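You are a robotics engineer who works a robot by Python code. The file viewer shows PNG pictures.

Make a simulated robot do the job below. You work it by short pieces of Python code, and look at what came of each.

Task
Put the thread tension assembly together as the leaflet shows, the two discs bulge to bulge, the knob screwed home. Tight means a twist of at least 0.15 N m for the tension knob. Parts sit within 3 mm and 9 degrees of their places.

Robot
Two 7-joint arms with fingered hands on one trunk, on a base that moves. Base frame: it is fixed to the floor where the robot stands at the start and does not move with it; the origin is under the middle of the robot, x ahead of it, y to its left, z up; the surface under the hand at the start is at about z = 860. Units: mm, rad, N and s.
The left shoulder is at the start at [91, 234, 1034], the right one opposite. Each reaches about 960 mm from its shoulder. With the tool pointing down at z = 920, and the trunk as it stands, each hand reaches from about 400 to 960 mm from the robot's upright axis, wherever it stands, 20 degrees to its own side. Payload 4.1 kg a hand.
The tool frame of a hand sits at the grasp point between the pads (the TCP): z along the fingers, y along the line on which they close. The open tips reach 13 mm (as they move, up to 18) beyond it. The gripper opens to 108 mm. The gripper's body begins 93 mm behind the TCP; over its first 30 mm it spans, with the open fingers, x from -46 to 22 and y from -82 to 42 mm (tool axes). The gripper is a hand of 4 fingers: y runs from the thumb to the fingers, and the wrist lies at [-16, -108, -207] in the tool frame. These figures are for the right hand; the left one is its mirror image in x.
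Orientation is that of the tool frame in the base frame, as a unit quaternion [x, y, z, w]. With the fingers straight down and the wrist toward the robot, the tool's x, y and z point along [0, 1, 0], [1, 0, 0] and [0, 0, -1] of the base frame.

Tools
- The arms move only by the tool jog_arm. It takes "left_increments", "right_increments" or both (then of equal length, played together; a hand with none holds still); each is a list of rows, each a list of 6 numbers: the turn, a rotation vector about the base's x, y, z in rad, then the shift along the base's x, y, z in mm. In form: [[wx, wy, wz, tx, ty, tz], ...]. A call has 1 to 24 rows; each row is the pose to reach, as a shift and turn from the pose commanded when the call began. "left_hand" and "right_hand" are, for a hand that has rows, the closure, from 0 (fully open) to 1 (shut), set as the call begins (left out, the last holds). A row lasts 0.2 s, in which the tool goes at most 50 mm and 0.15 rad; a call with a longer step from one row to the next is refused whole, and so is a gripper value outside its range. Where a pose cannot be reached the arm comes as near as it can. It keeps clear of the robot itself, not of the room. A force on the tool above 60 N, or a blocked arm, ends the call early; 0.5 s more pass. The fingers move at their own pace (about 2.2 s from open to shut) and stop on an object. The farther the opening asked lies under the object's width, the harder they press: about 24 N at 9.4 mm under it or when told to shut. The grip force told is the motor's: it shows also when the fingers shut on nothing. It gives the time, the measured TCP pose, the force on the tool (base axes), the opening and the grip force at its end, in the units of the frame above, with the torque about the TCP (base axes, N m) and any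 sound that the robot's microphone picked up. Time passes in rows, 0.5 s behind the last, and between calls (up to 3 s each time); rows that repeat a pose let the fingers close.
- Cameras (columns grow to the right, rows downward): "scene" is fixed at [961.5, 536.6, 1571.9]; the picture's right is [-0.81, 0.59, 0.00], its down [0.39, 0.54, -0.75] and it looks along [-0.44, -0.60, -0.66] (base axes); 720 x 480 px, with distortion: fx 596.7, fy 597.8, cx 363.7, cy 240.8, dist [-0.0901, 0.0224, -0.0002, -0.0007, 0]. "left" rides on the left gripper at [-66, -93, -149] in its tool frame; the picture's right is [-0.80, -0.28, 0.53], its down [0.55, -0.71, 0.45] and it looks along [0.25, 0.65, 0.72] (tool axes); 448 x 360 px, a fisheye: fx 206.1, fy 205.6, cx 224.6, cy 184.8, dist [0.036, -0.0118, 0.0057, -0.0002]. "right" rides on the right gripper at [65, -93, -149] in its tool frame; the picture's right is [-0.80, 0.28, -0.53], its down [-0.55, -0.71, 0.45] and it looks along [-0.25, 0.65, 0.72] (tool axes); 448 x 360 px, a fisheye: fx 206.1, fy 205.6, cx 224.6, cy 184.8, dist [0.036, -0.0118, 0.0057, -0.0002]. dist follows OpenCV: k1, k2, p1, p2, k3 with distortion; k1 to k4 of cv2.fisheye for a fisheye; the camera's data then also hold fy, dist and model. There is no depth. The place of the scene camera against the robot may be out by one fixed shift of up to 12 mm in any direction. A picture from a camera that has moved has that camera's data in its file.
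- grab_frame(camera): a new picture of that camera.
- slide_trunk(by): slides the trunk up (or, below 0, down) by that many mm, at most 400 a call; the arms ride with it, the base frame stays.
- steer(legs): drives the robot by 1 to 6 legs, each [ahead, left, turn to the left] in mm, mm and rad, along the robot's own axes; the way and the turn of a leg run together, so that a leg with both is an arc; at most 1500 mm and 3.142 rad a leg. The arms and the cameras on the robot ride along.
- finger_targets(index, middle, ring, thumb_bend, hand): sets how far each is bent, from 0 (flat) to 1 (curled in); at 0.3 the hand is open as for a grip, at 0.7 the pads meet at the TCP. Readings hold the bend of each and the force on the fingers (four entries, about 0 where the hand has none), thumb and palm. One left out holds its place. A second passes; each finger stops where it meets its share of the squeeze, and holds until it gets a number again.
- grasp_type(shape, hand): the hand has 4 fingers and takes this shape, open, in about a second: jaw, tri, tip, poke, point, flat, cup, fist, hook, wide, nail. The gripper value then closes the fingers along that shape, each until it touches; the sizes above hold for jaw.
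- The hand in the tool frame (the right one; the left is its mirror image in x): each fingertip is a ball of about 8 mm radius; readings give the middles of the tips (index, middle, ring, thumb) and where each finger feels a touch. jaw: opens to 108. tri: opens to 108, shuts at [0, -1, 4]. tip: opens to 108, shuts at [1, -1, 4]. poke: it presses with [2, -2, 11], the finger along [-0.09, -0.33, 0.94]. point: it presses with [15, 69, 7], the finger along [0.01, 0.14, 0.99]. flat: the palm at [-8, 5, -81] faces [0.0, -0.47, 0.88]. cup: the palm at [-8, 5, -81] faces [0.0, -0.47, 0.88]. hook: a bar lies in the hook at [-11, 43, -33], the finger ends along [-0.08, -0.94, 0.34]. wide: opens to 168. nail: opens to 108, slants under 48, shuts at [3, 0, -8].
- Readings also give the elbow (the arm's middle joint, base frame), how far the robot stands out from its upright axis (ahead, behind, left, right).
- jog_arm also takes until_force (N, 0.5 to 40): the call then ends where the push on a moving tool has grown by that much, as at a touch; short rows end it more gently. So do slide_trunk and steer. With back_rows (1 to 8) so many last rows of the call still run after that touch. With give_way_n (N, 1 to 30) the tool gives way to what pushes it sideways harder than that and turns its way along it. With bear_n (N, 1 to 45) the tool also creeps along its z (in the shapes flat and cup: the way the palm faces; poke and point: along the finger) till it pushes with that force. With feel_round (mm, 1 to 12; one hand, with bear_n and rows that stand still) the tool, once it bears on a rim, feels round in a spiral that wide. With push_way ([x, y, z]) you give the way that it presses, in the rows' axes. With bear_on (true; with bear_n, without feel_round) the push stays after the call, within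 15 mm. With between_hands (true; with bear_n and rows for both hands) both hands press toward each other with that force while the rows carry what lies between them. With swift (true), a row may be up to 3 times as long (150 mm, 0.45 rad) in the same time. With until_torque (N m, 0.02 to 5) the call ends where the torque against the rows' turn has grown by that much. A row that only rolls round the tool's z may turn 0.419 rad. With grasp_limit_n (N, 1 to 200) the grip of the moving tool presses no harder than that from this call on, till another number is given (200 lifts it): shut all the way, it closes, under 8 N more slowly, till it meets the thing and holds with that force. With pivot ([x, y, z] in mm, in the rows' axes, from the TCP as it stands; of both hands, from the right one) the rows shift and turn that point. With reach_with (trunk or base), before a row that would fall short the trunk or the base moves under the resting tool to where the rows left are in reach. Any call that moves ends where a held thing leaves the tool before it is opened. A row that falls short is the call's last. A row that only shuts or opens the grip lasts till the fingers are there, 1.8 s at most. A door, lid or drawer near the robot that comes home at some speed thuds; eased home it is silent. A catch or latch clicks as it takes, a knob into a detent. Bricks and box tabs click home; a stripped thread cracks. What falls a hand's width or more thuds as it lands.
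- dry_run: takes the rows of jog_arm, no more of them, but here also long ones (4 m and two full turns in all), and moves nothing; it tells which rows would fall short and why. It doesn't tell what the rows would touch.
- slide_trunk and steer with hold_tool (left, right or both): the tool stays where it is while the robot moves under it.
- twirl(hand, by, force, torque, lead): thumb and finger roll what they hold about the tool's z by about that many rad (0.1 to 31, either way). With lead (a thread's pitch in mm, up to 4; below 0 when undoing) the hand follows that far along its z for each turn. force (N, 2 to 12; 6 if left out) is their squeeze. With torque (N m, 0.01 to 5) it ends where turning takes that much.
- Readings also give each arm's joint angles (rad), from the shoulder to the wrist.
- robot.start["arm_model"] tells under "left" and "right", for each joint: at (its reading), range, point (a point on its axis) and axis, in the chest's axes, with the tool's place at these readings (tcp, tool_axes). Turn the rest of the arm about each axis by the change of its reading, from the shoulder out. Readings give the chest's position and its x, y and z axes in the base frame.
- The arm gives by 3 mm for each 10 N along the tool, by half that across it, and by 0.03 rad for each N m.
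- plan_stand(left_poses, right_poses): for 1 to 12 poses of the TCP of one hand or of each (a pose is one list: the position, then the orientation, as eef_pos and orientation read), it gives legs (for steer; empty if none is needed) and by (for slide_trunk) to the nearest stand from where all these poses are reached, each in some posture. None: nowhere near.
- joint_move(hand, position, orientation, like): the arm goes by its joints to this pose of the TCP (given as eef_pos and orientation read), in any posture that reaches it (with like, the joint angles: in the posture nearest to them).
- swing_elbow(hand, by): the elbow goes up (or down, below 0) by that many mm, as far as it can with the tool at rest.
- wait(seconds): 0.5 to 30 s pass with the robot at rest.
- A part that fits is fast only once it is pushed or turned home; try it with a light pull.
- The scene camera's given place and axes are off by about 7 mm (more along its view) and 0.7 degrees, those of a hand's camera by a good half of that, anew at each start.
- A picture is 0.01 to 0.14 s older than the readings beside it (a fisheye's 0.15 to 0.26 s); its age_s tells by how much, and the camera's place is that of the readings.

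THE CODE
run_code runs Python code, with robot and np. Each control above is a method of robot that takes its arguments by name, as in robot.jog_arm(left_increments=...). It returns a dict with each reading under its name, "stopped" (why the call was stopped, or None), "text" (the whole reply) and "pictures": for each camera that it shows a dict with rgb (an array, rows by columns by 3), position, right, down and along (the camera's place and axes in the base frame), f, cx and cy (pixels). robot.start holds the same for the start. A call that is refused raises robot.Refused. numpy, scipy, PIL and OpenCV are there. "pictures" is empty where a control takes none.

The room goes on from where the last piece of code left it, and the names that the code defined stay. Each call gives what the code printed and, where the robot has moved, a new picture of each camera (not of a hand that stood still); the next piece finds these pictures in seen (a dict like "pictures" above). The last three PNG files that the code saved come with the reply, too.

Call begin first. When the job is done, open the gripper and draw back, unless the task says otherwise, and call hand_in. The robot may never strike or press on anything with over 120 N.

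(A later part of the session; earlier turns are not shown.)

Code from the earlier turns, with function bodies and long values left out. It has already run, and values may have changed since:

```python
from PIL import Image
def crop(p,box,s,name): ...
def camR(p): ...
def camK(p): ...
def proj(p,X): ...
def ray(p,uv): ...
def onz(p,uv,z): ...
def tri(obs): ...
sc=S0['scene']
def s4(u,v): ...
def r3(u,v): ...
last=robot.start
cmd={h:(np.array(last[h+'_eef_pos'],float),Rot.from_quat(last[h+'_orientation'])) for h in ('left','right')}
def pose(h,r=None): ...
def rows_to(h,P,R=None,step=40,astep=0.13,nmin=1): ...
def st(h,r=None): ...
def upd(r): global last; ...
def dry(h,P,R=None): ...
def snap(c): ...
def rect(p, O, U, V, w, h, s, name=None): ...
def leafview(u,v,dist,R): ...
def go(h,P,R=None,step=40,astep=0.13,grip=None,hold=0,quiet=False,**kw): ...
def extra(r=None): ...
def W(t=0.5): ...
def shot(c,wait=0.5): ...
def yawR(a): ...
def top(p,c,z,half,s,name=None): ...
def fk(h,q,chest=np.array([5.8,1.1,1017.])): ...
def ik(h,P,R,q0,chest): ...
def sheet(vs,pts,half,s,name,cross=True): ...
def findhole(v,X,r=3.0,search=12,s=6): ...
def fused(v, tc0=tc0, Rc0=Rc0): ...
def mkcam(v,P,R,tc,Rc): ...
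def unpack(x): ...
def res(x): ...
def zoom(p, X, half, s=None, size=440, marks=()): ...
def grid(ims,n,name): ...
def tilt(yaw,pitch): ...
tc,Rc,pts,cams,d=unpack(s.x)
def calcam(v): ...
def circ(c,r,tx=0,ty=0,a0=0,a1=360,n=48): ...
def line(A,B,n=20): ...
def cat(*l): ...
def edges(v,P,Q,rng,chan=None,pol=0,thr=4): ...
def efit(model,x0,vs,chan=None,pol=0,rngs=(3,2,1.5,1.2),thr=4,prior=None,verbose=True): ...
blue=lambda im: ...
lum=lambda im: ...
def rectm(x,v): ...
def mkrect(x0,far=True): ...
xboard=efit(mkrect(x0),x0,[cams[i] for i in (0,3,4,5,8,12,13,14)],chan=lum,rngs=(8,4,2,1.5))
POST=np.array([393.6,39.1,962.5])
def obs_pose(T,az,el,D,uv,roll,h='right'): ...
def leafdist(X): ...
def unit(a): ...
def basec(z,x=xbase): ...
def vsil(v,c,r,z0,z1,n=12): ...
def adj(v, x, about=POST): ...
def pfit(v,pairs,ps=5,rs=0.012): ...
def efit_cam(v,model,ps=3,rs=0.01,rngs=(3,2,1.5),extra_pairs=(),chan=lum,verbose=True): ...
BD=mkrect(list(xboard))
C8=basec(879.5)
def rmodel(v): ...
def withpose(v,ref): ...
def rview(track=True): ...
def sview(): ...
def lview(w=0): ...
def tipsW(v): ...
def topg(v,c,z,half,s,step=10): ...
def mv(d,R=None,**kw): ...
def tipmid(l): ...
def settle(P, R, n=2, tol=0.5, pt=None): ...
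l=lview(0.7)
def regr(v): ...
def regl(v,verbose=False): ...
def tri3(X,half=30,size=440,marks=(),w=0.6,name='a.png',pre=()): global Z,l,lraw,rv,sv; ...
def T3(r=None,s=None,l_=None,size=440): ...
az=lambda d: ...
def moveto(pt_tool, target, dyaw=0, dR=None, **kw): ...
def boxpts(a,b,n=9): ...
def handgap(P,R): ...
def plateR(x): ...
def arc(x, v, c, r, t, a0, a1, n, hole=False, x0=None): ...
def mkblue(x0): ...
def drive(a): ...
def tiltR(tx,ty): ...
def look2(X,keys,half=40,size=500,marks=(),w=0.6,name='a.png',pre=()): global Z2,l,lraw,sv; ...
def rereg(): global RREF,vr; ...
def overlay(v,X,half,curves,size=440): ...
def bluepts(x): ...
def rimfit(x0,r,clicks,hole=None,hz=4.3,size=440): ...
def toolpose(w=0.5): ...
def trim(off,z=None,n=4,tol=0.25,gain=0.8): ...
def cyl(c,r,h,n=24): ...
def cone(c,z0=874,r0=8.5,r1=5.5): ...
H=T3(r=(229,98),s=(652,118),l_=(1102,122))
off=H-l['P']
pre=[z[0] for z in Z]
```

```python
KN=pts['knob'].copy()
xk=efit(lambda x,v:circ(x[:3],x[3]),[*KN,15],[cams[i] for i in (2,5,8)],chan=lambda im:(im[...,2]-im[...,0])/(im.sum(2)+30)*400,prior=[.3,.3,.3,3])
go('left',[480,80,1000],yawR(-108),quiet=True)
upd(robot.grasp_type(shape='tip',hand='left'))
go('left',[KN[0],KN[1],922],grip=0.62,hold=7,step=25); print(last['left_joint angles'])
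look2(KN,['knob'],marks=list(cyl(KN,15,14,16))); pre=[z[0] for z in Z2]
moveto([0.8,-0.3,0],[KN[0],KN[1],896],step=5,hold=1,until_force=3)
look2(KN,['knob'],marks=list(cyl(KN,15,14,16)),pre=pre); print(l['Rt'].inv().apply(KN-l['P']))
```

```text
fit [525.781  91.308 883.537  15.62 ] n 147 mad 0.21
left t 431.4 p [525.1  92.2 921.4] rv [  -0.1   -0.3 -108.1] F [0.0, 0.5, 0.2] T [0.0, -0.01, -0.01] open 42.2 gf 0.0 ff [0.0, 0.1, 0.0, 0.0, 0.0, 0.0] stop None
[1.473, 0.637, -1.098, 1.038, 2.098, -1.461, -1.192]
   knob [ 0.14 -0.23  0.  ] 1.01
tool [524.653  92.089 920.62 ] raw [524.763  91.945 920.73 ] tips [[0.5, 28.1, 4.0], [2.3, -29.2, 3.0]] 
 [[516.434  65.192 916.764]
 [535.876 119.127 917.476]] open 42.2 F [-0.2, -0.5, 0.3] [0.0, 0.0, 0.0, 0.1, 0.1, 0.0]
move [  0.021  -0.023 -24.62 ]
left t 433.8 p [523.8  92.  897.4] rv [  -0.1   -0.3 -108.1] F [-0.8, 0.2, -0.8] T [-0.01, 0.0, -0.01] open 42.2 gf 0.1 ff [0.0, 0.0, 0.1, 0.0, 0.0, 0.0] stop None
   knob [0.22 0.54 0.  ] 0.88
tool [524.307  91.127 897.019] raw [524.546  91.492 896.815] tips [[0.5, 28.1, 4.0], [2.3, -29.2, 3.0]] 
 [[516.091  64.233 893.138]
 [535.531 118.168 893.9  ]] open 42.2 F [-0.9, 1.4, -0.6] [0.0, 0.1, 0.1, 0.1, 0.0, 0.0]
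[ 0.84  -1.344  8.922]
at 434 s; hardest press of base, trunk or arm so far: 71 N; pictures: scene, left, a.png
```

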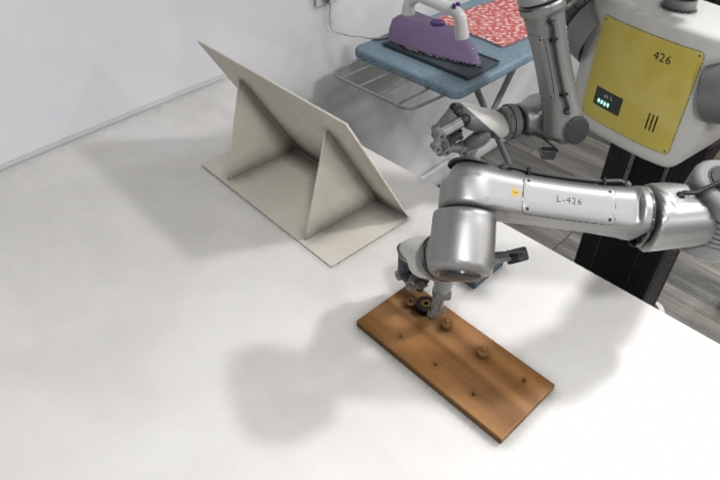

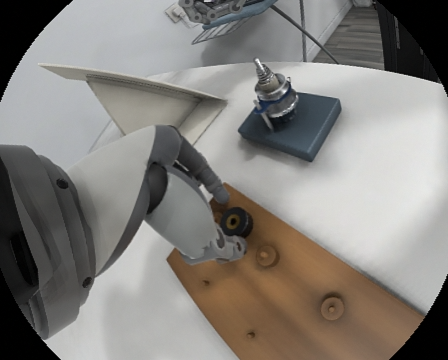

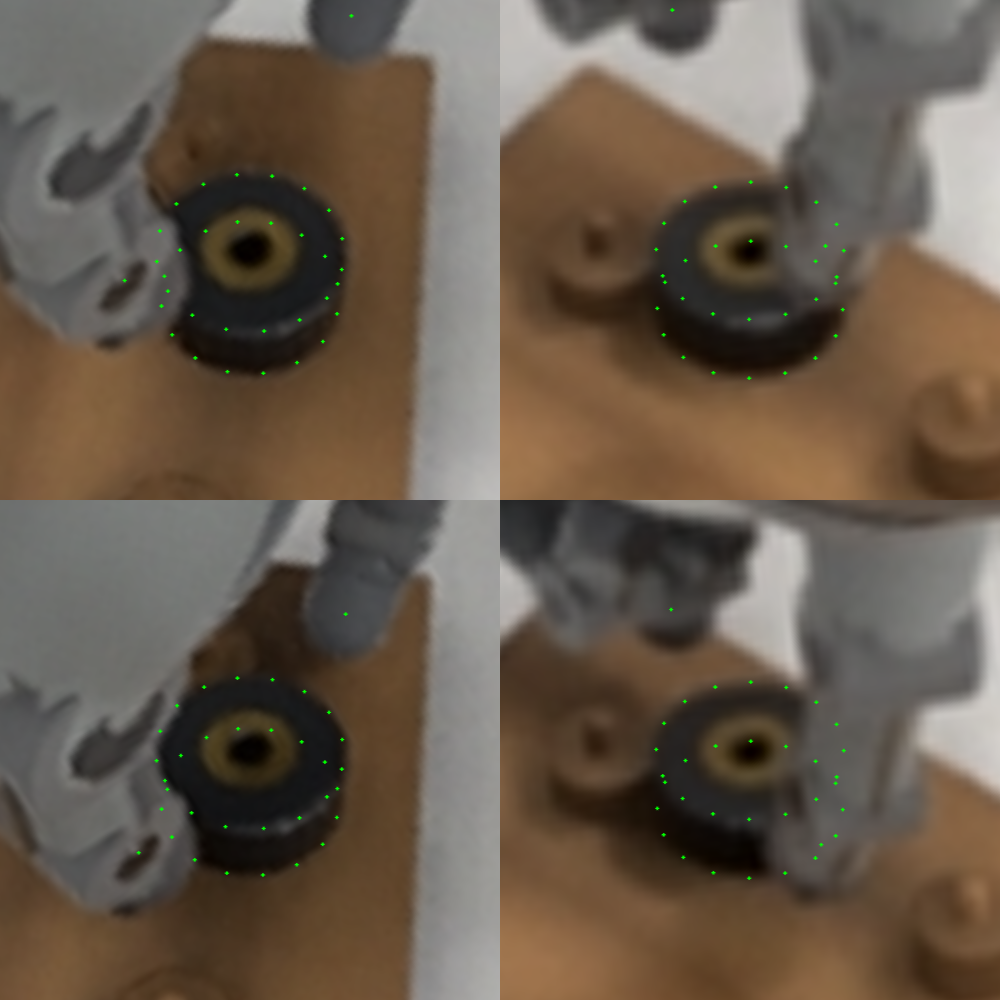

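```python
moveto([0.6,-0.4,0],[KN[0],KN[1],890.5],step=2,hold=1,until_force=3)
mv([0,0,-7],step=0.5,until_force=1.8)
look2(KN,['knob'],marks=[KN]); print(l['Rt'].inv().apply(KN-l['P']))
mv([0,0,0.5],grip=1.0,hold=9,grasp_limit_n=9)
look2(KN,[],marks=[KN]); pre=[z[0] for z in Z2]
mv([0,0,28],step=4)
look2(KN+[0,0,28],[],pre=pre)
```

```text
move [ 0.525  0.782 -6.518]
left t 435.6 p [524.5  90.7 890.6] rv [  -0.2   -0.4 -108.1] F [0.3, 0.6, -0.3] T [0.02, 0.01, 0.01] open 42.2 gf 0.0 ff [0.0, 0.0, 0.0, 0.0, 0.0, 0.0] stop None
left t 438.0 p [525.8  91.2 887.5] rv [  -0.1   -0.3 -108.1] F [-0.6, -1.6, 0.4] T [0.0, 0.01, 0.0] open 42.2 gf 0.0 ff [0.2, 0.0, 0.0, 0.1, 0.2, 0.1] stop stopped in row 9 (left hand): the force on the tool changed by as much as was asked; the commanded pose now lies on the row's line, as far along as the tool got
   knob [ 0.21 -0.99  0.  ] 0.85
tool [524.967  91.472 887.26 ] raw [525.081  90.868 887.704] tips [[0.5, 28.1, 4.0], [2.3, -29.2, 3.0]] 
 [[516.739  64.579 883.396]
 [536.205 118.506 884.125]] open 41.5 F [-0.2, -0.1, 0.5] [0.4, 0.1, 0.0, 0.1, 0.1, 0.0]
[ 0.339 -0.771 -0.836]
left t 441.1 p [525.6  91.4 886.5] rv [  -0.2   -0.4 -108.1] F [-0.2, -0.6, 0.5] T [-0.06, -0.01, 0.01] open 25.3 gf 8.9 ff [8.8, 0.1, 0.0, 0.0, 8.7, 0.1] stop None
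tool [525.006  91.105 887.345] raw [525.006  91.105 887.345] tips [[-1.8, 20.3, 4.0], [0.6, -20.5, 2.6]] 
 [[517.011  72.342 883.423]
 [531.93  110.398 884.663]] open 25.5 F [0.3, -0.2, 0.1] [8.5, 0.0, 0.0, 0.1, 8.5, 0.0]
left t 443.6 p [526.1  91.4 916.3] rv [  -0.2   -0.4 -107.9] F [0.5, 0.5, -0.7] T [-0.02, -0.01, 0.02] open 25.9 gf 8.8 ff [8.6, 0.0, 0.1, 0.0, 8.6, 0.0] stop None
tool [525.931  91.284 915.705] raw [525.931  91.284 915.705] tips [[-1.8, 20.3, 4.0], [0.6, -20.5, 2.6]] 
 [[517.928  72.524 911.787]
 [532.863 110.574 913.019]] open 25.9 F [-0.1, -0.2, -0.3] [8.6, 0.0, 0.0, 0.0, 8.6, 0.1]
at 444 s; hardest press of base, trunk or arm so far: 71 N; pictures: scene, left, a.png
```

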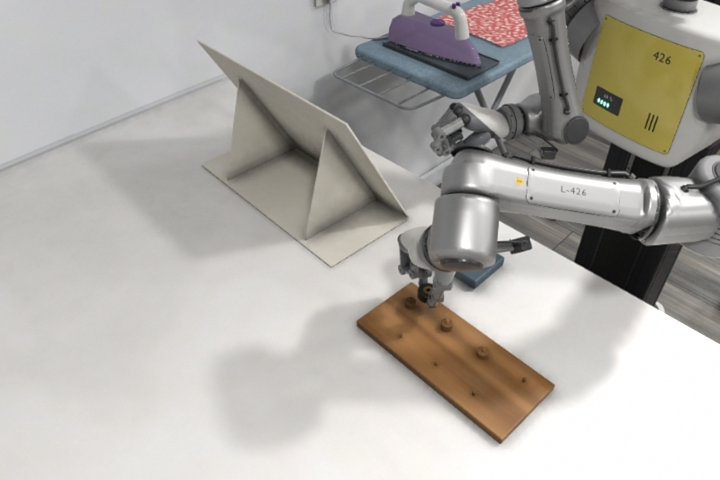

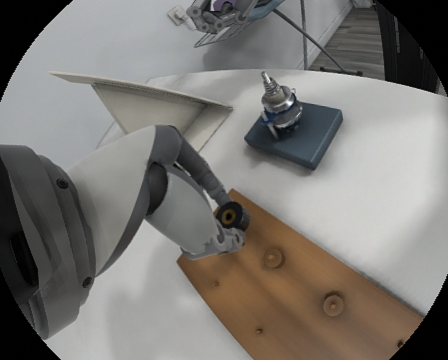

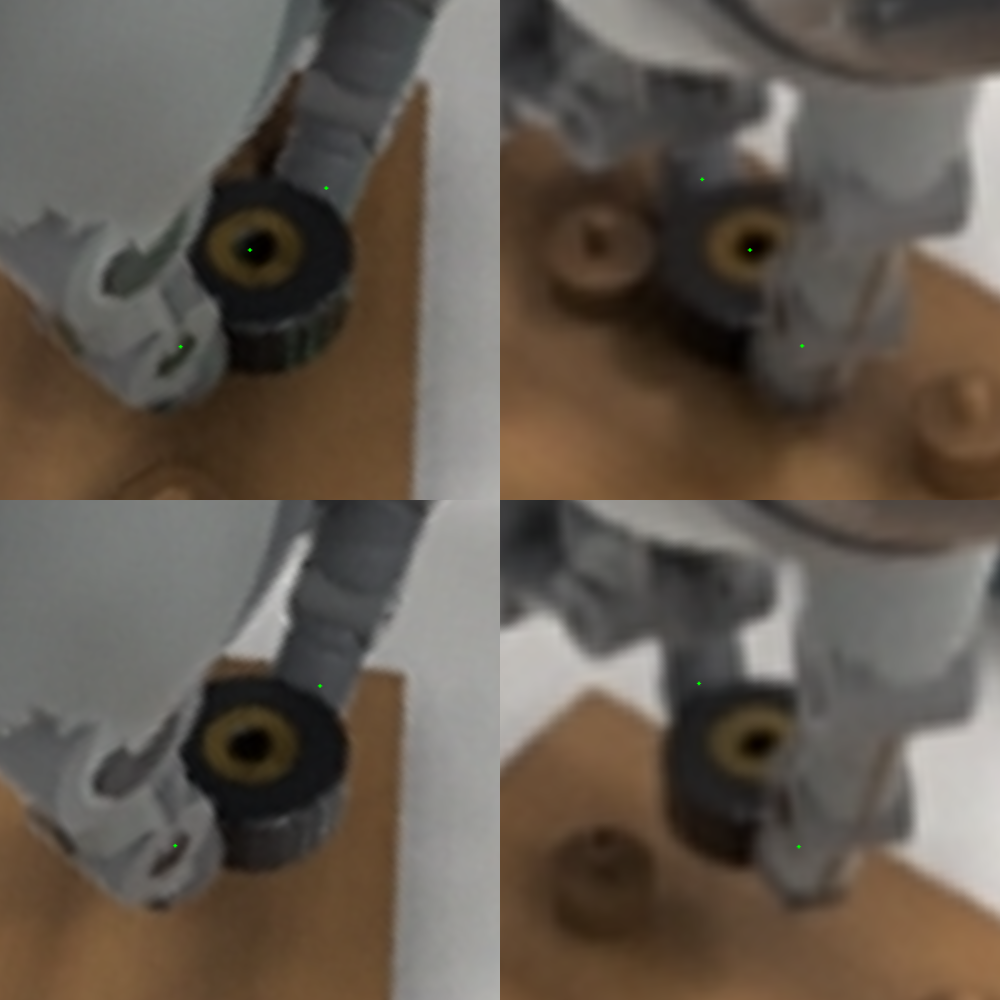

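```python
go('left',[520,92,1000],step=15,quiet=True)
go('left',[450,70,1000],yawR(-68),step=18,astep=0.09,quiet=True)
go('left',[394,39,988],step=15,hold=2)
tri3([394,39,976],half=26,marks=[POST]); print(tipsW(l))
```

```text
left t 450.3 p [394.5  37.9 988.3] rv [ -0.2   0.2 -68. ] F [0.7, -0.1, 1.0] T [-0.01, -0.03, 0.03] open 25.9 gf 9.0 ff [8.5, 0.1, 0.0, 0.1, 8.5, 0.0] stop None
tool [394.269  39.678 988.257] [ -0.234   0.16  -67.959] raw [394.605  39.734 987.758] rcam [-0.477  0.224  0.474]
[[401.926  20.446 983.856]
 [387.121  58.901 985.655]]
at 451 s; hardest press of base, trunk or arm so far: 71 N; pictures: scene, left, a.png
```

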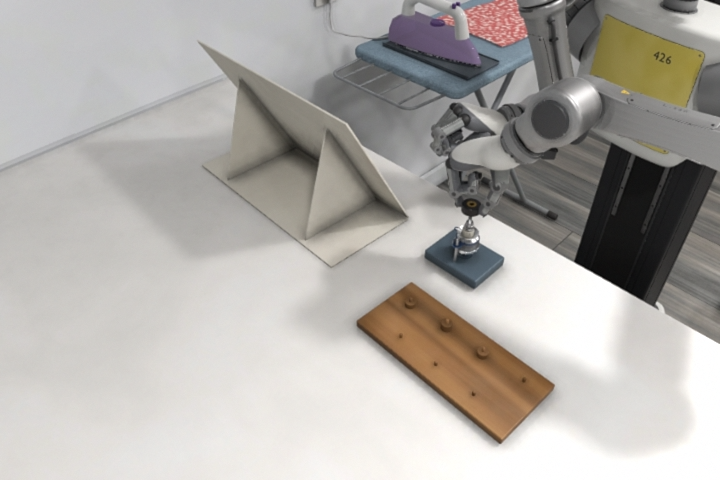

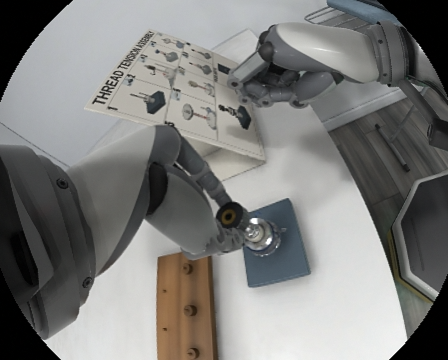

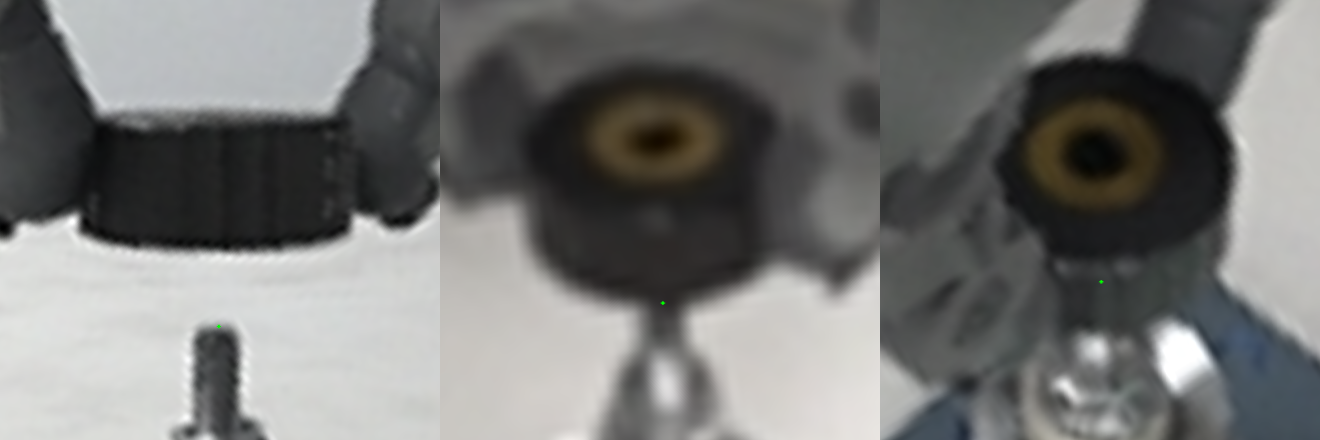

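```python
def regr(v):
    return efit_cam(v,lambda w:cat(vsil(w,POST,3,953,960.5,10),line(C8[3]+(C8[0]-C8[3])*.03,C8[3]+(C8[0]-C8[3])*.2,8),line(C8[3]+(C8[0]-C8[3])*.77,C8[3]+(C8[0]-C8[3])*.97,8),line(C8[2],C8[3]),BD(xboard,w)),ps=0.4,rs=0.001,rngs=(1.5,1.2),verbose=False)
H=T3(r=(217,120),s=(655,139),l_=(1095,153))
off=H-l['P']; print(off)
mv([POST[0]-H[0],POST[1]-H[1],POST[2]+14+2.5-H[2]],step=2,hold=1,quiet=True)
tri3([393.6,39.1,970],half=22,marks=[POST,POST+[0,0,16.5],*cyl(POST+[0,0,16.5],15.3,14,16)]); print(l['P']+off)
```

```text
[394.725  39.091 988.013] [[0.46, -0.12], [0.05, 0.2], [0.1, 0.06]]
[ 0.455 -0.587 -0.244]
tool [392.036  39.798 979.774] [ -0.151   0.186 -68.054] raw [393.068  39.996 979.701] rcam [-0.009  0.095  0.056]
[392.492  39.211 979.531]
at 453 s; hardest press of base, trunk or arm so far: 71 N; pictures: scene, left, a.png
```

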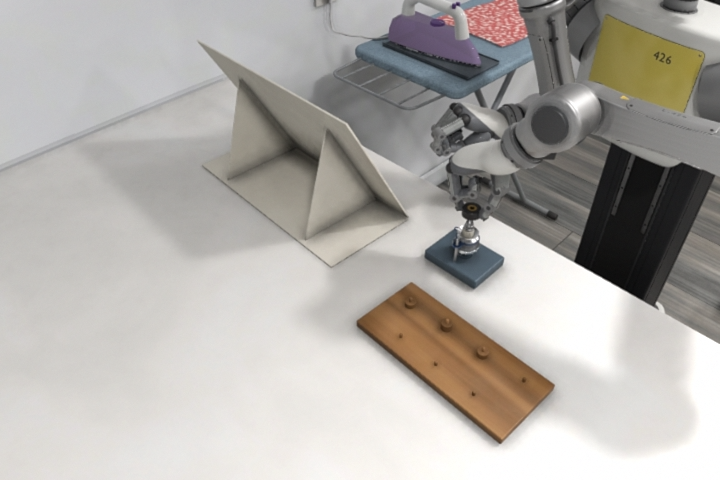

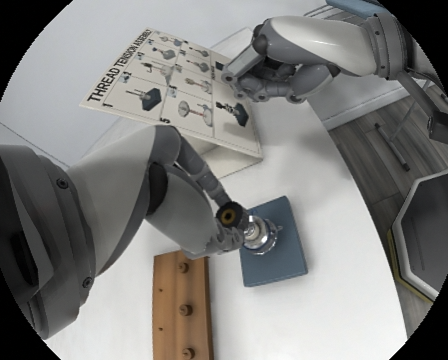

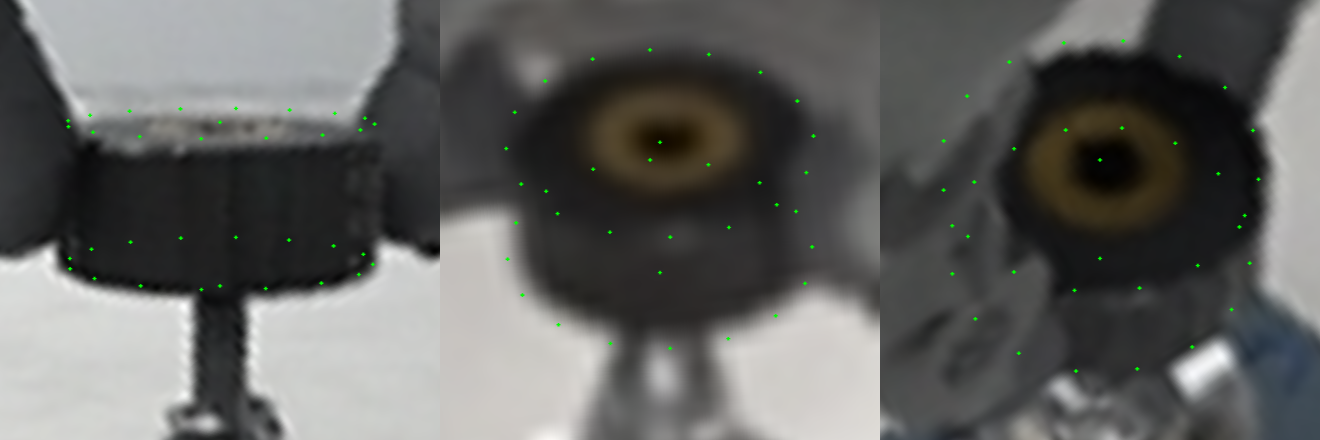

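```python
H=T3(r=(219,128),s=(665,139),l_=(1107,166))
def knobmodel(x,v):
    a=az(v['position']-np.array(H)); c=np.array(x[:3]); b=c-tiltR(x[3],x[4]).apply([0,0,x[6]])
    if v['cam']=='right': return cat(circ(c,x[5],x[3],x[4],a+125,a+235,20),circ(b,x[5],x[3],x[4],a-75,a+75,24),circ(c,x[5],x[3],x[4],a-60,a+60,20))
    if v['cam']=='scene': return cat(circ(b,x[5],x[3],x[4],a-70,a+55,20))
    return cat(circ(c,x[5],x[3],x[4],a+70,a+120,8),circ(c,x[5],x[3],x[4],a+175,a+205,6))
xk=efit(knobmodel,[*H,-.02,0,15.3,14],[rv,sv,l],chan=lum,rngs=(1.5,1.2,1.2),prior=[.3,.3,.5,.2,.2,.5,.5])
print(np.degrees(xk[3:5]))
```

```text
[392.663  38.94  979.418] [[0.19, -0.07], [-0.04, 0.05], [0.09, 0.11]]
fit [392.074  38.68  979.156  -0.007   0.002  15.152  13.706] n 103 mad 0.16
[-0.419  0.102]
at 453 s; hardest press of base, trunk or arm so far: 71 N; pictures: none, as the robot has not moved
```

```python
mv([1.1,0.15,-0.7],hold=1,quiet=True)
tri3([393.6,39.1,970],half=22,marks=[POST]); print(l['P']+off)
def knobtop():
    o=[]
    for v in (sv,l):
        X=l['P']+off; P,c=findhole(v,X,r=3.2,search=4); o.append((v,proj(v,P)[0]))
    X,e=tri(o); print('knob top',X,np.round(e,2).tolist()); return X
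H=knobtop()
```

```text
tool [392.639  38.884 978.103] [ -0.028   0.17  -68.098] raw [392.476  38.401 977.993] rcam [-0.014  0.092  0.059]
[393.095  38.297 977.859]
knob top [393.101  38.368 978.244] [[-0.14, -0.11], [0.12, 0.25]]
at 454 s; hardest press of base, trunk or arm so far: 71 N; pictures: scene, a.png
```

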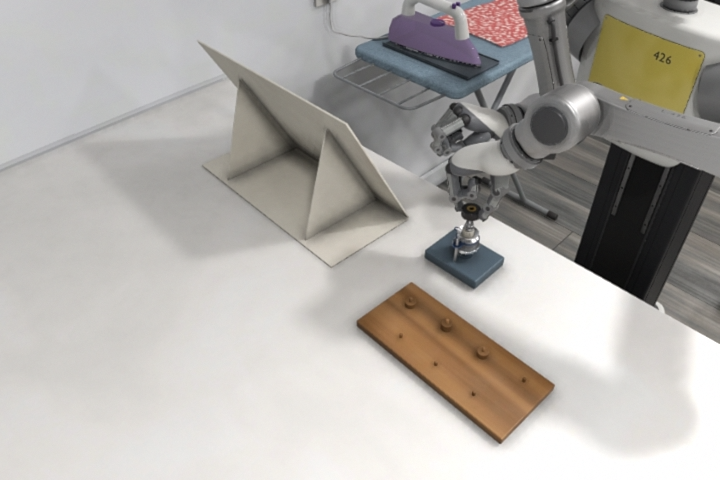

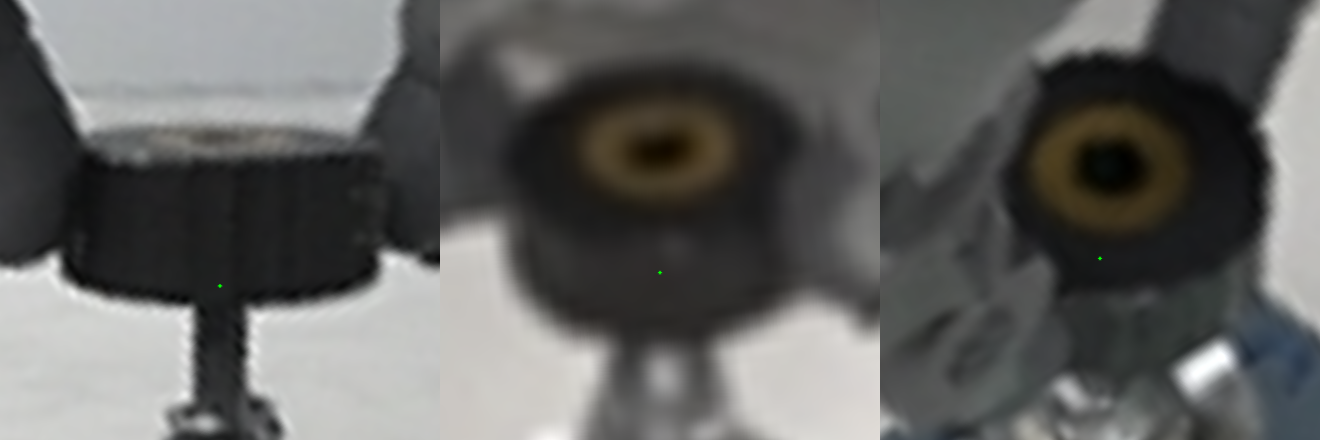

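```python
for i in range(3):
    e=POST-H; e[2]=0
    if np.hypot(*e[:2])<0.3: break
    mv(e*0.8,hold=1,quiet=True); tri3([393.6,39.1,970],half=22,marks=[POST]); H=knobtop(); st('left')
mv([0,0,-6],step=0.3,until_force=2.5); extra()
tri3([393.6,39.1,968],half=22,marks=[POST]); H=knobtop(); st('left')
```

```text
tool [393.289  39.683 978.779] [ -0.136   0.158 -68.045] raw [393.125  39.598 978.644] rcam [0.002 0.093 0.048]
knob top [394.062  38.838 978.61 ] [[-0.05, -0.01], [0.02, 0.05]]
left t 455.2 p [393.4  41.  979.4] rv [ -0.2   0.2 -68.1] F [0.3, -0.5, -0.4] T [0.01, -0.01, 0.02] open 24.6 gf 9.5 ff [8.9, 0.1, 0.0, 0.1, 8.9, 0.0] stop None
tool [393.269  40.752 978.916] [ -0.212   0.194 -68.08 ] raw [394.145  41.277 978.713] rcam [-0.02   0.059  0.053]
knob top [393.905  39.791 978.586] [[-0.03, 0.01], [-0.0, -0.0]]
left t 456.3 p [394.8  41.2 979.3] rv [ -0.2   0.2 -68.1] F [-0.2, 0.4, 0.3] T [0.0, 0.0, 0.0] open 23.8 gf 9.0 ff [8.1, 0.1, 0.1, 0.0, 8.1, 0.0] stop None
tool [393.233  40.176 979.141] [ -0.207   0.218 -68.039] raw [393.577  40.107 978.849] rcam [0.01  0.092 0.043]
knob top [393.915  39.202 978.666] [[-0.04, -0.01], [0.02, 0.03]]
left t 457.4 p [392.9  40.  979.7] rv [ -0.2   0.2 -68.1] F [-0.2, 0.6, -0.2] T [0.01, 0.0, 0.0] open 23.8 gf 9.2 ff [8.2, 0.0, 0.0, 0.1, 8.2, 0.0] stop None
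left t 461.9 p [392.8  39.6 973.2] rv [ -0.2   0.2 -68.1] F [0.0, -0.5, 0.3] T [0.02, -0.02, 0.01] open 24.5 gf 9.4 ff [8.3, 0.0, 0.1, 0.1, 8.3, 0.0] stop None
left joints allow a turn about the tool's z of: [3.142, -1.745]
hardest press of base, trunk or arm so far: 71 N
stops so far: 1
tool [392.883  38.912 972.983] [ -0.158   0.123 -68.151] raw [393.394  39.253 972.594] rcam [-0.032  0.186  0.084]
knob top [393.324  39.104 973.172] [[-0.12, -0.09], [0.09, 0.21]]
left t 462.5 p [392.8  39.6 973.2] rv [ -0.2   0.2 -68.1] F [-0.1, -0.2, 0.1] T [0.0, 0.02, 0.0] open 24.5 gf 8.8 ff [8.3, 0.0, 0.0, 0.0, 8.4, 0.1] stop None
at 463 s; hardest press of base, trunk or arm so far: 71 N; pictures: scene, left, a.png
```

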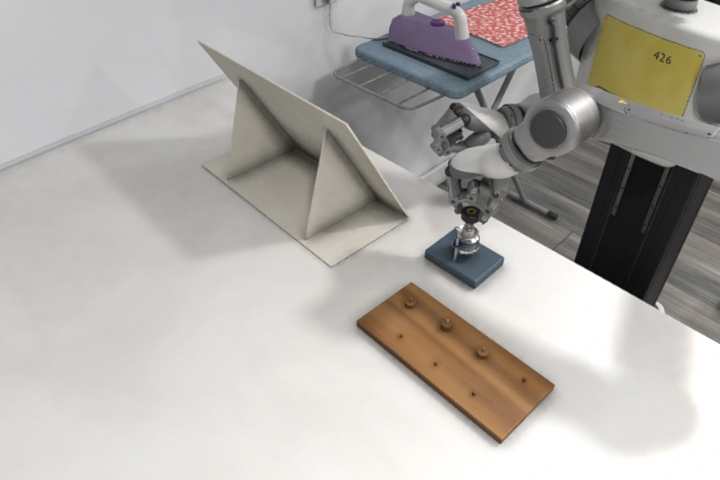

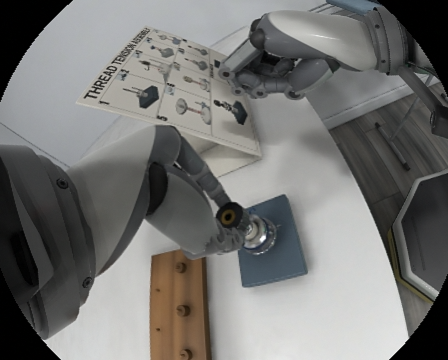

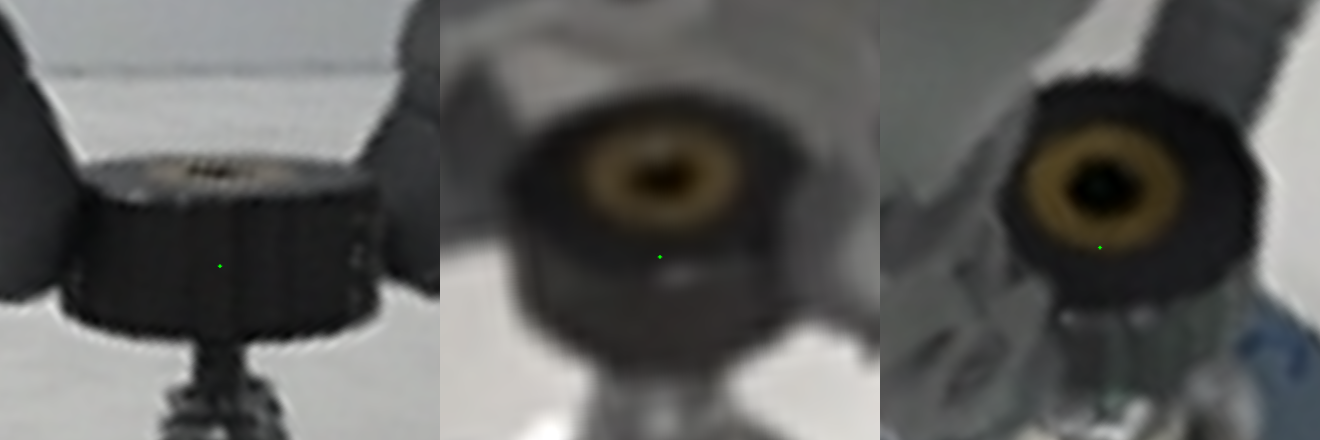

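```python
mv([0,0,-7],step=0.35,until_force=2.5); extra()
tri3([393.6,39.1,960],half=26,marks=[POST]); H=knobtop(); st('left')
```

```text
left t 465.5 p [393.6  40.1 970.5] rv [ -0.3   0.1 -68.1] F [2.1, -1.0, -0.8] T [-0.01, -0.01, -0.01] open 25.6 gf 8.6 ff [9.9, 0.0, 0.0, 0.0, 7.9, 0.0] stop stopped in row 13 (left hand): the force on the tool changed by as much as was asked; the commanded pose now lies on the row's line, as far along as the tool got
left joints allow a turn about the tool's z of: [3.142, -1.745]
hardest press of base, trunk or arm so far: 71 N
stops so far: 1
stopped in row 13 (left hand): the force on the tool changed by as much as was asked; the commanded pose now lies on the row's line, as far along as the tool got
tool [392.756  39.787 969.441] [ -0.254   0.082 -68.145] raw [393.077  40.392 969.322] rcam [ 0.028 -0.075  0.042]
knob top [393.836  39.319 969.362] [[-0.08, -0.04], [0.05, 0.11]]
left t 466.1 p [393.6  40.1 970.5] rv [ -0.3   0.1 -68.1] F [1.4, -1.9, 0.0] T [-0.05, -0.03, 0.0] open 25.7 gf 9.1 ff [9.7, 0.0, 0.0, 0.0, 7.3, 0.1] stop None
at 466 s; hardest press of base, trunk or arm so far: 71 N; pictures: scene, left, a.png
```

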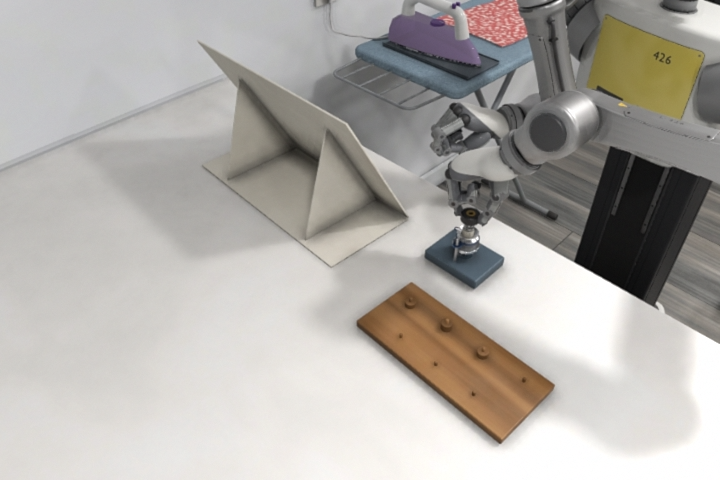

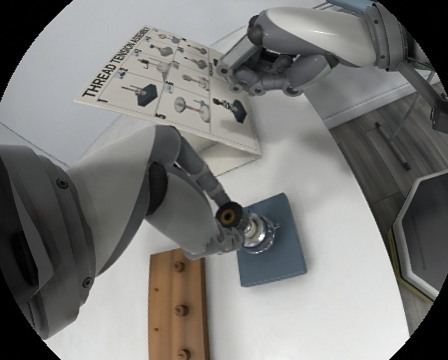

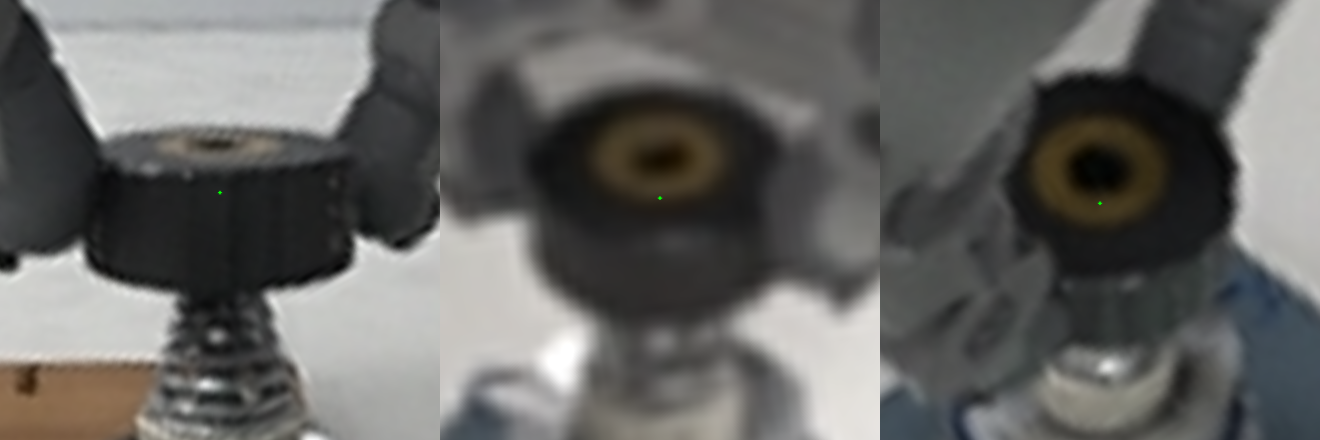

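```python
mv([0.2,-0.3,0],hold=2)
mv([0,0,-1.5],step=0.25,until_force=2.0); W(0.7); st('left')
tri3([393.6,39.1,955],half=30); H=knobtop(); pre=[z[0] for z in Z]
r=upd(robot.twirl(hand='left',by=6.28,force=6,torque=0.1,lead=1.0)); extra(); st('left'); cmd['left']=pose('left')
tri3([393.6,39.1,955],half=30,pre=pre); H=knobtop()
```

```text
left t 467.2 p [393.5  40.1 970.6] rv [ -0.3   0.1 -68.1] F [1.5, -2.1, -0.5] T [-0.03, -0.01, -0.02] open 24.7 gf 9.4 ff [10.0, 0.0, 0.0, 0.0, 7.6, 0.1] stop None
left t 468.9 p [393.4  40.2 968.9] rv [ -0.2   0.  -68. ] F [1.7, -0.5, 1.3] T [-0.04, -0.01, 0.04] open 26.4 gf 9.4 ff [8.8, 0.0, 0.0, 0.0, 8.4, 0.1] stop stopped in row 6 (left hand): the force on the tool changed by as much as was asked; the commanded pose now lies on the row's line, as far along as the tool got
left t 469.6 p [393.2  40.2 969.2] rv [ -0.1   0.1 -68. ] F [3.3, 0.9, 1.1] T [-0.03, -0.02, -0.01] open 26.0 gf 9.7 ff [9.1, 0.0, 0.1, 0.1, 8.0, 0.1] stop None
tool [392.868  39.239 969.229] [ -0.238   0.096 -68.017] raw [393.379  40.067 968.952] rcam [ 0.166  0.059 -0.033]
knob top [393.973  39.442 969.52 ] [[-0.08, -0.05], [0.05, 0.12]]
hardest press of base, trunk or arm so far: 71 N
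stops so far: 1
fingers rolled: 6.283
strokes: 4
left t 509.8 p [391.9  37.  967.8] rv [ -0.6   0.8 -70.7] F [0.1, 0.1, 1.0] T [0.0, 0.0, -0.02] open 58.2 gf 0.0 ff [0.0, 0.0, 0.1, 0.0, 0.0, 0.0] stop None
tool [391.625  36.904 967.867] [ -0.412   0.692 -70.744] raw [391.897  36.876 967.506] rcam [ 0.143  0.053 -0.029]
knob top [393.84   39.373 968.574] [[-0.16, -0.14], [0.15, 0.31]]
at 510 s; hardest press of base, trunk or arm so far: 71 N; pictures: scene, left, a.png
```

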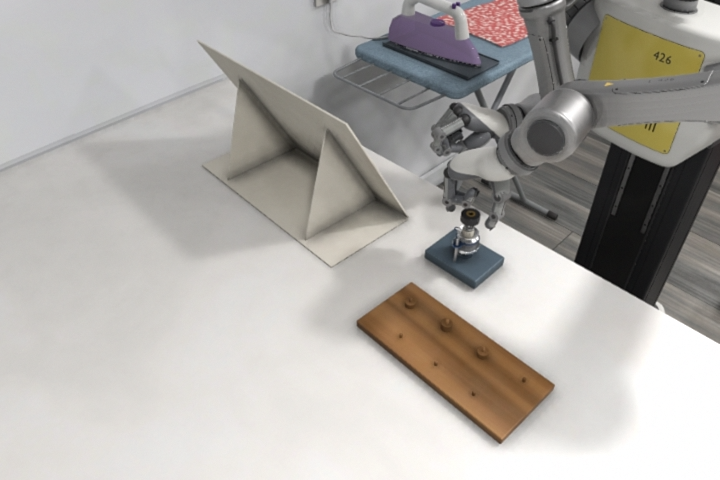

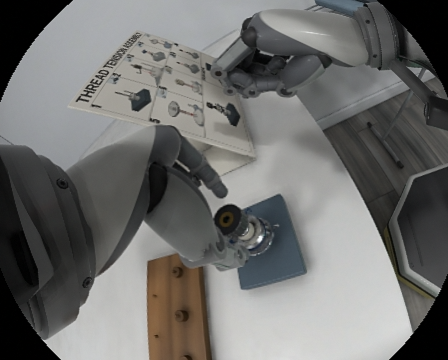

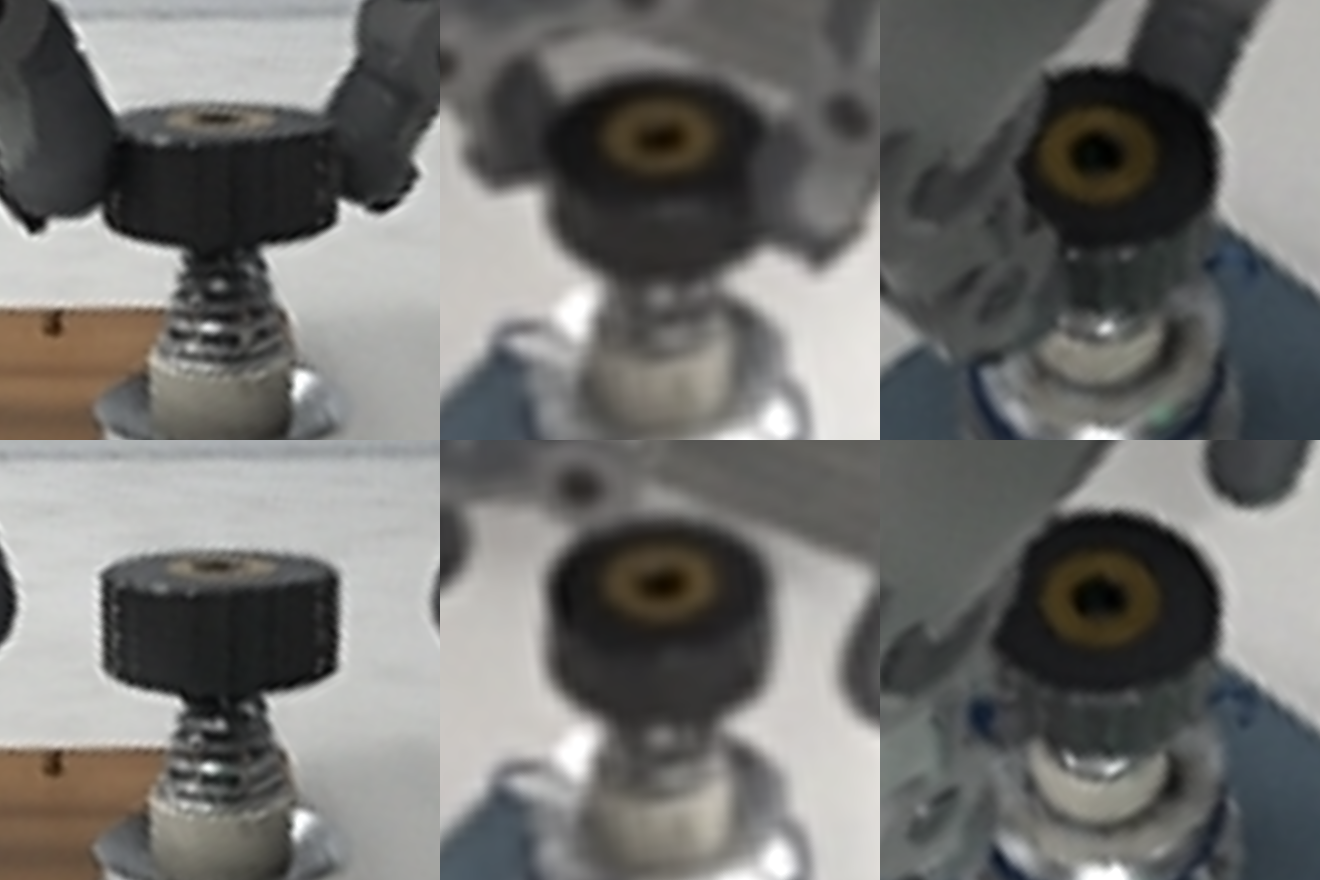

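```python
st('right')
def recentre(z):
    for i in range(2):
        q,a=toolpose(); tgt=np.array([POST[0],POST[1],z])-q['Rt'].apply([0.2,0.3,0]); e=tgt-q['P']
        D=tiltR(*(lambda n:(n[0]/n[2],n[1]/n[2]))(q['Rt'].apply([0,0,-1.]))).inv()
        print('  centre err',e.round(2))
        if np.linalg.norm(e)<0.6: break
        mv(e,D*cmd['left'][1],hold=1,quiet=True)
recentre(H[2]-1.0)
r=upd(robot.twirl(hand='left',by=18.85,force=6,torque=0.08,lead=1.0)); extra(); st('left'); cmd['left']=pose('left')
tri3([393.6,39.1,945],half=40); H=knobtop()
```

```text
right t 510.4 p [ 357.9 -101.2  982.8] rv [ -7.5 -52.9 -16.2] F [0.0, -1.3, 0.3] T [0.0, 0.03, 0.02] open 0.0 gf 0.0 ff [0.0, 0.0, 0.0, 0.0, 0.1, 0.0] stop None
  centre err [ 1.35  2.43 -0.14]
  centre err [-0.97  0.36  0.39]
hardest press of base, trunk or arm so far: 71 N
stops so far: 1
fingers rolled: 12.217
strokes: 8
left t 574.9 p [392.4  39.5 965.7] rv [  1.    0.8 128.8] F [0.9, -0.4, 0.1] T [0.0, 0.01, 0.03] open 38.6 gf 0.0 ff [0.0, 0.1, 0.0, 0.1, 0.0, 0.0] stop None
tool [393.009  39.542 965.422] [  0.917   0.716 128.864] raw [392.568  39.998 965.491] rcam [ 0.029 -0.531  0.085]
knob top [393.011  39.272 966.535] [[0.15, -0.16], [0.39, 0.18]]
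at 576 s; hardest press of base, trunk or arm so far: 71 N; pictures: scene, left, a.png
```

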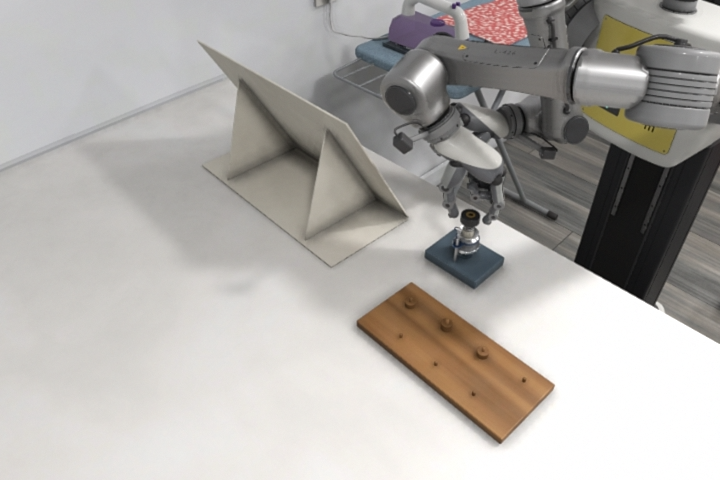

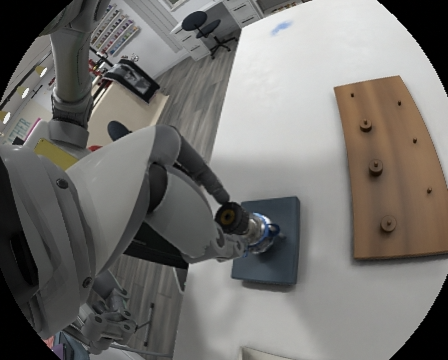

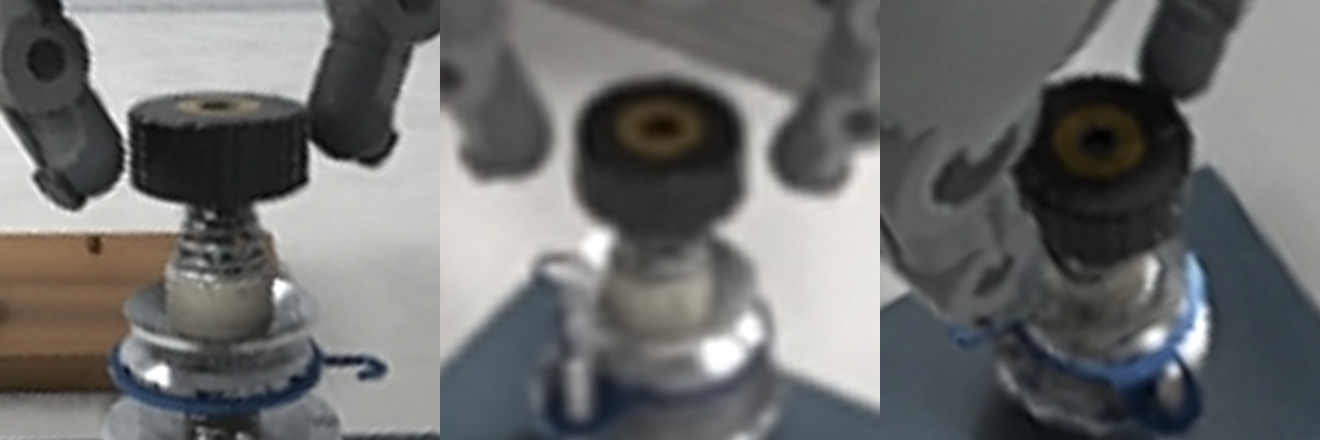

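```python
print(r['stopped']); print({k:v for k,v in r.items() if k not in('pictures','text') and not k.startswith(('right_',))})
print([x for x in r['text'].split('\n') if 'twirl' in x or 'joints allow' in x or 'stop' in x])
a=sc['rgb'].astype(int); b=sv['rgb'].astype(int)
Image.fromarray(np.hstack([sv['rgb'][20:300,180:540],np.clip(np.abs(a-b)*4,0,255).astype(np.uint8)[20:300,180:540]])).resize((1440,560),Image.BICUBIC).save('a.png')
```

```text
None
{'stopped': None, 'time': 574.9, 'left_eef_pos': [392.4, 39.5, 965.7], 'left_orientation': [-0.332, 0.943, 0.001, -0.009], 'left_force': [0.9, -0.4, 0.1], 'left_mean force': [0.02, 0.15, 0.01], 'left_torque': [0.0, 0.01, 0.03], 'left_opening': 38.6, 'left_gripper_force': 0.0, 'left_shape': 'tip', 'left_bend': [0.55, 0.93, 0.95, 0.56], 'left_finger forces': [0.0, 0.1, 0.0, 0.1, 0.0, 0.0], 'left_fingertips': [[0.2, 27.7, 3.6], [9.2, -4.8, -51.6], [27.2, -7.1, -60.0], [2.1, -26.7, 2.6]], 'left_joint angles': [1.859, 0.45, -1.552, 1.372, 2.176, -2.009, -2.765], 'left_elbow': [252.9, 222.6, 1233.7], 'trunk travel left (down, up)': [-602.0, 338.0], 'robot x, y, heading': [-205.0, 1.9, 0.003], 'stands out': [739.0, 289.0, 312.0, 310.0], 'chest position': [-200.3, 0.2, 1094.6], 'chest axes': [[1.0, -0.0023, -0.0044], [0.0023, 1.0, -0.0002], [0.0044, 0.0002, 1.0]], 'hardest press of base, trunk or arm so far': '71 N', 'stops so far': 1, 'fingers rolled': 12.217, 'strokes': 8}
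['stops so far: 1']
at 576 s; hardest press of base, trunk or arm so far: 71 N; pictures: a.png
```

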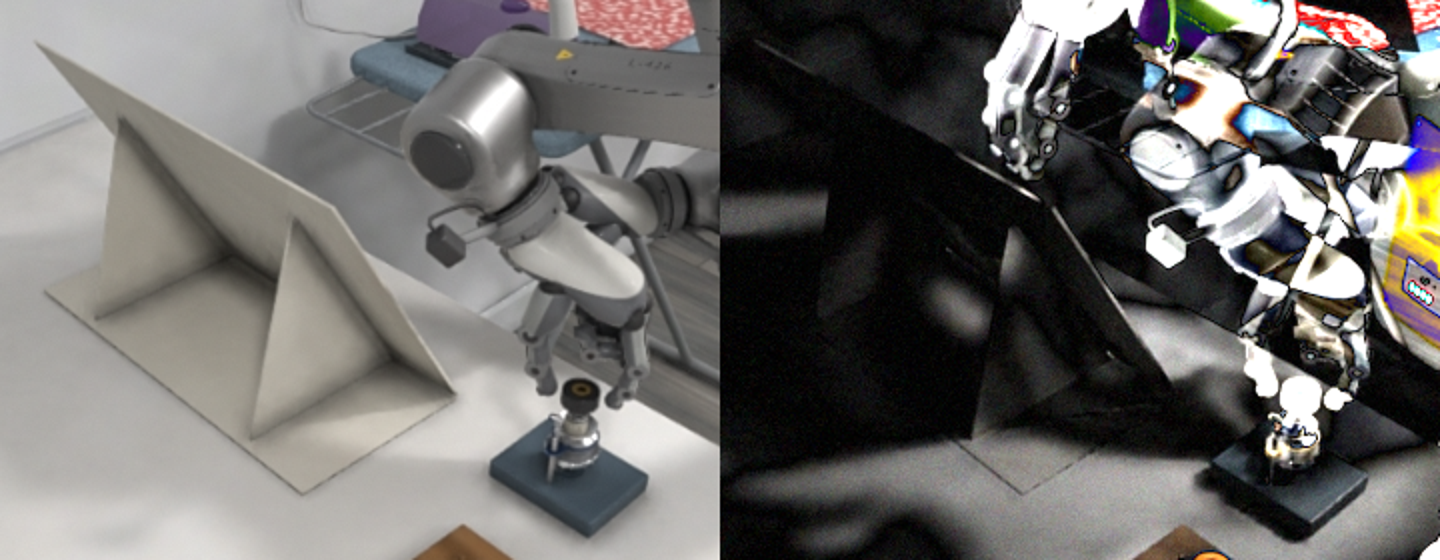

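```python
mv([0,0,0],grip=0.52,hold=4,quiet=True)
for a in (-175,-120,-70,-30):
    go('left',[393.2,39.3,966.0],yawR(a),astep=0.14,quiet=True)
    if last['stopped']: print(last['stopped']); break
st('left'); print(last['left_joint angles'])
recentre(966.0)
tri3([393.6,39.1,945],half=40); H=knobtop(); print(handgap([394,39,963],yawR(-140)),handgap([394,39,963],yawR(-30)))
```

```text
left t 585.2 p [394.7  38.1 964.9] rv [ -0.3   0.  -30.2] F [-0.2, -0.6, -0.5] T [0.03, 0.0, -0.05] open 52.2 gf 0.0 ff [0.0, 0.0, 0.0, 0.0, 0.0, 0.0] stop None
[1.719, 0.997, -1.58, 2.197, 1.087, -0.977, 1.264]
  centre err [-0.65  0.6   0.13]
  centre err [ 0.85  0.29 -0.17]
tool [394.066  38.391 965.473] [ -0.181   0.359 -30.036] raw [394.452  38.549 964.896] rcam [ 0.232  0.093 -0.113]
knob top [393.814  39.398 967.127] [[-0.15, -0.06], [-0.01, 0.24]]
33.5975191597744 86.29639547461333
at 589 s; hardest press of base, trunk or arm so far: 71 N; pictures: scene, left, a.png
```

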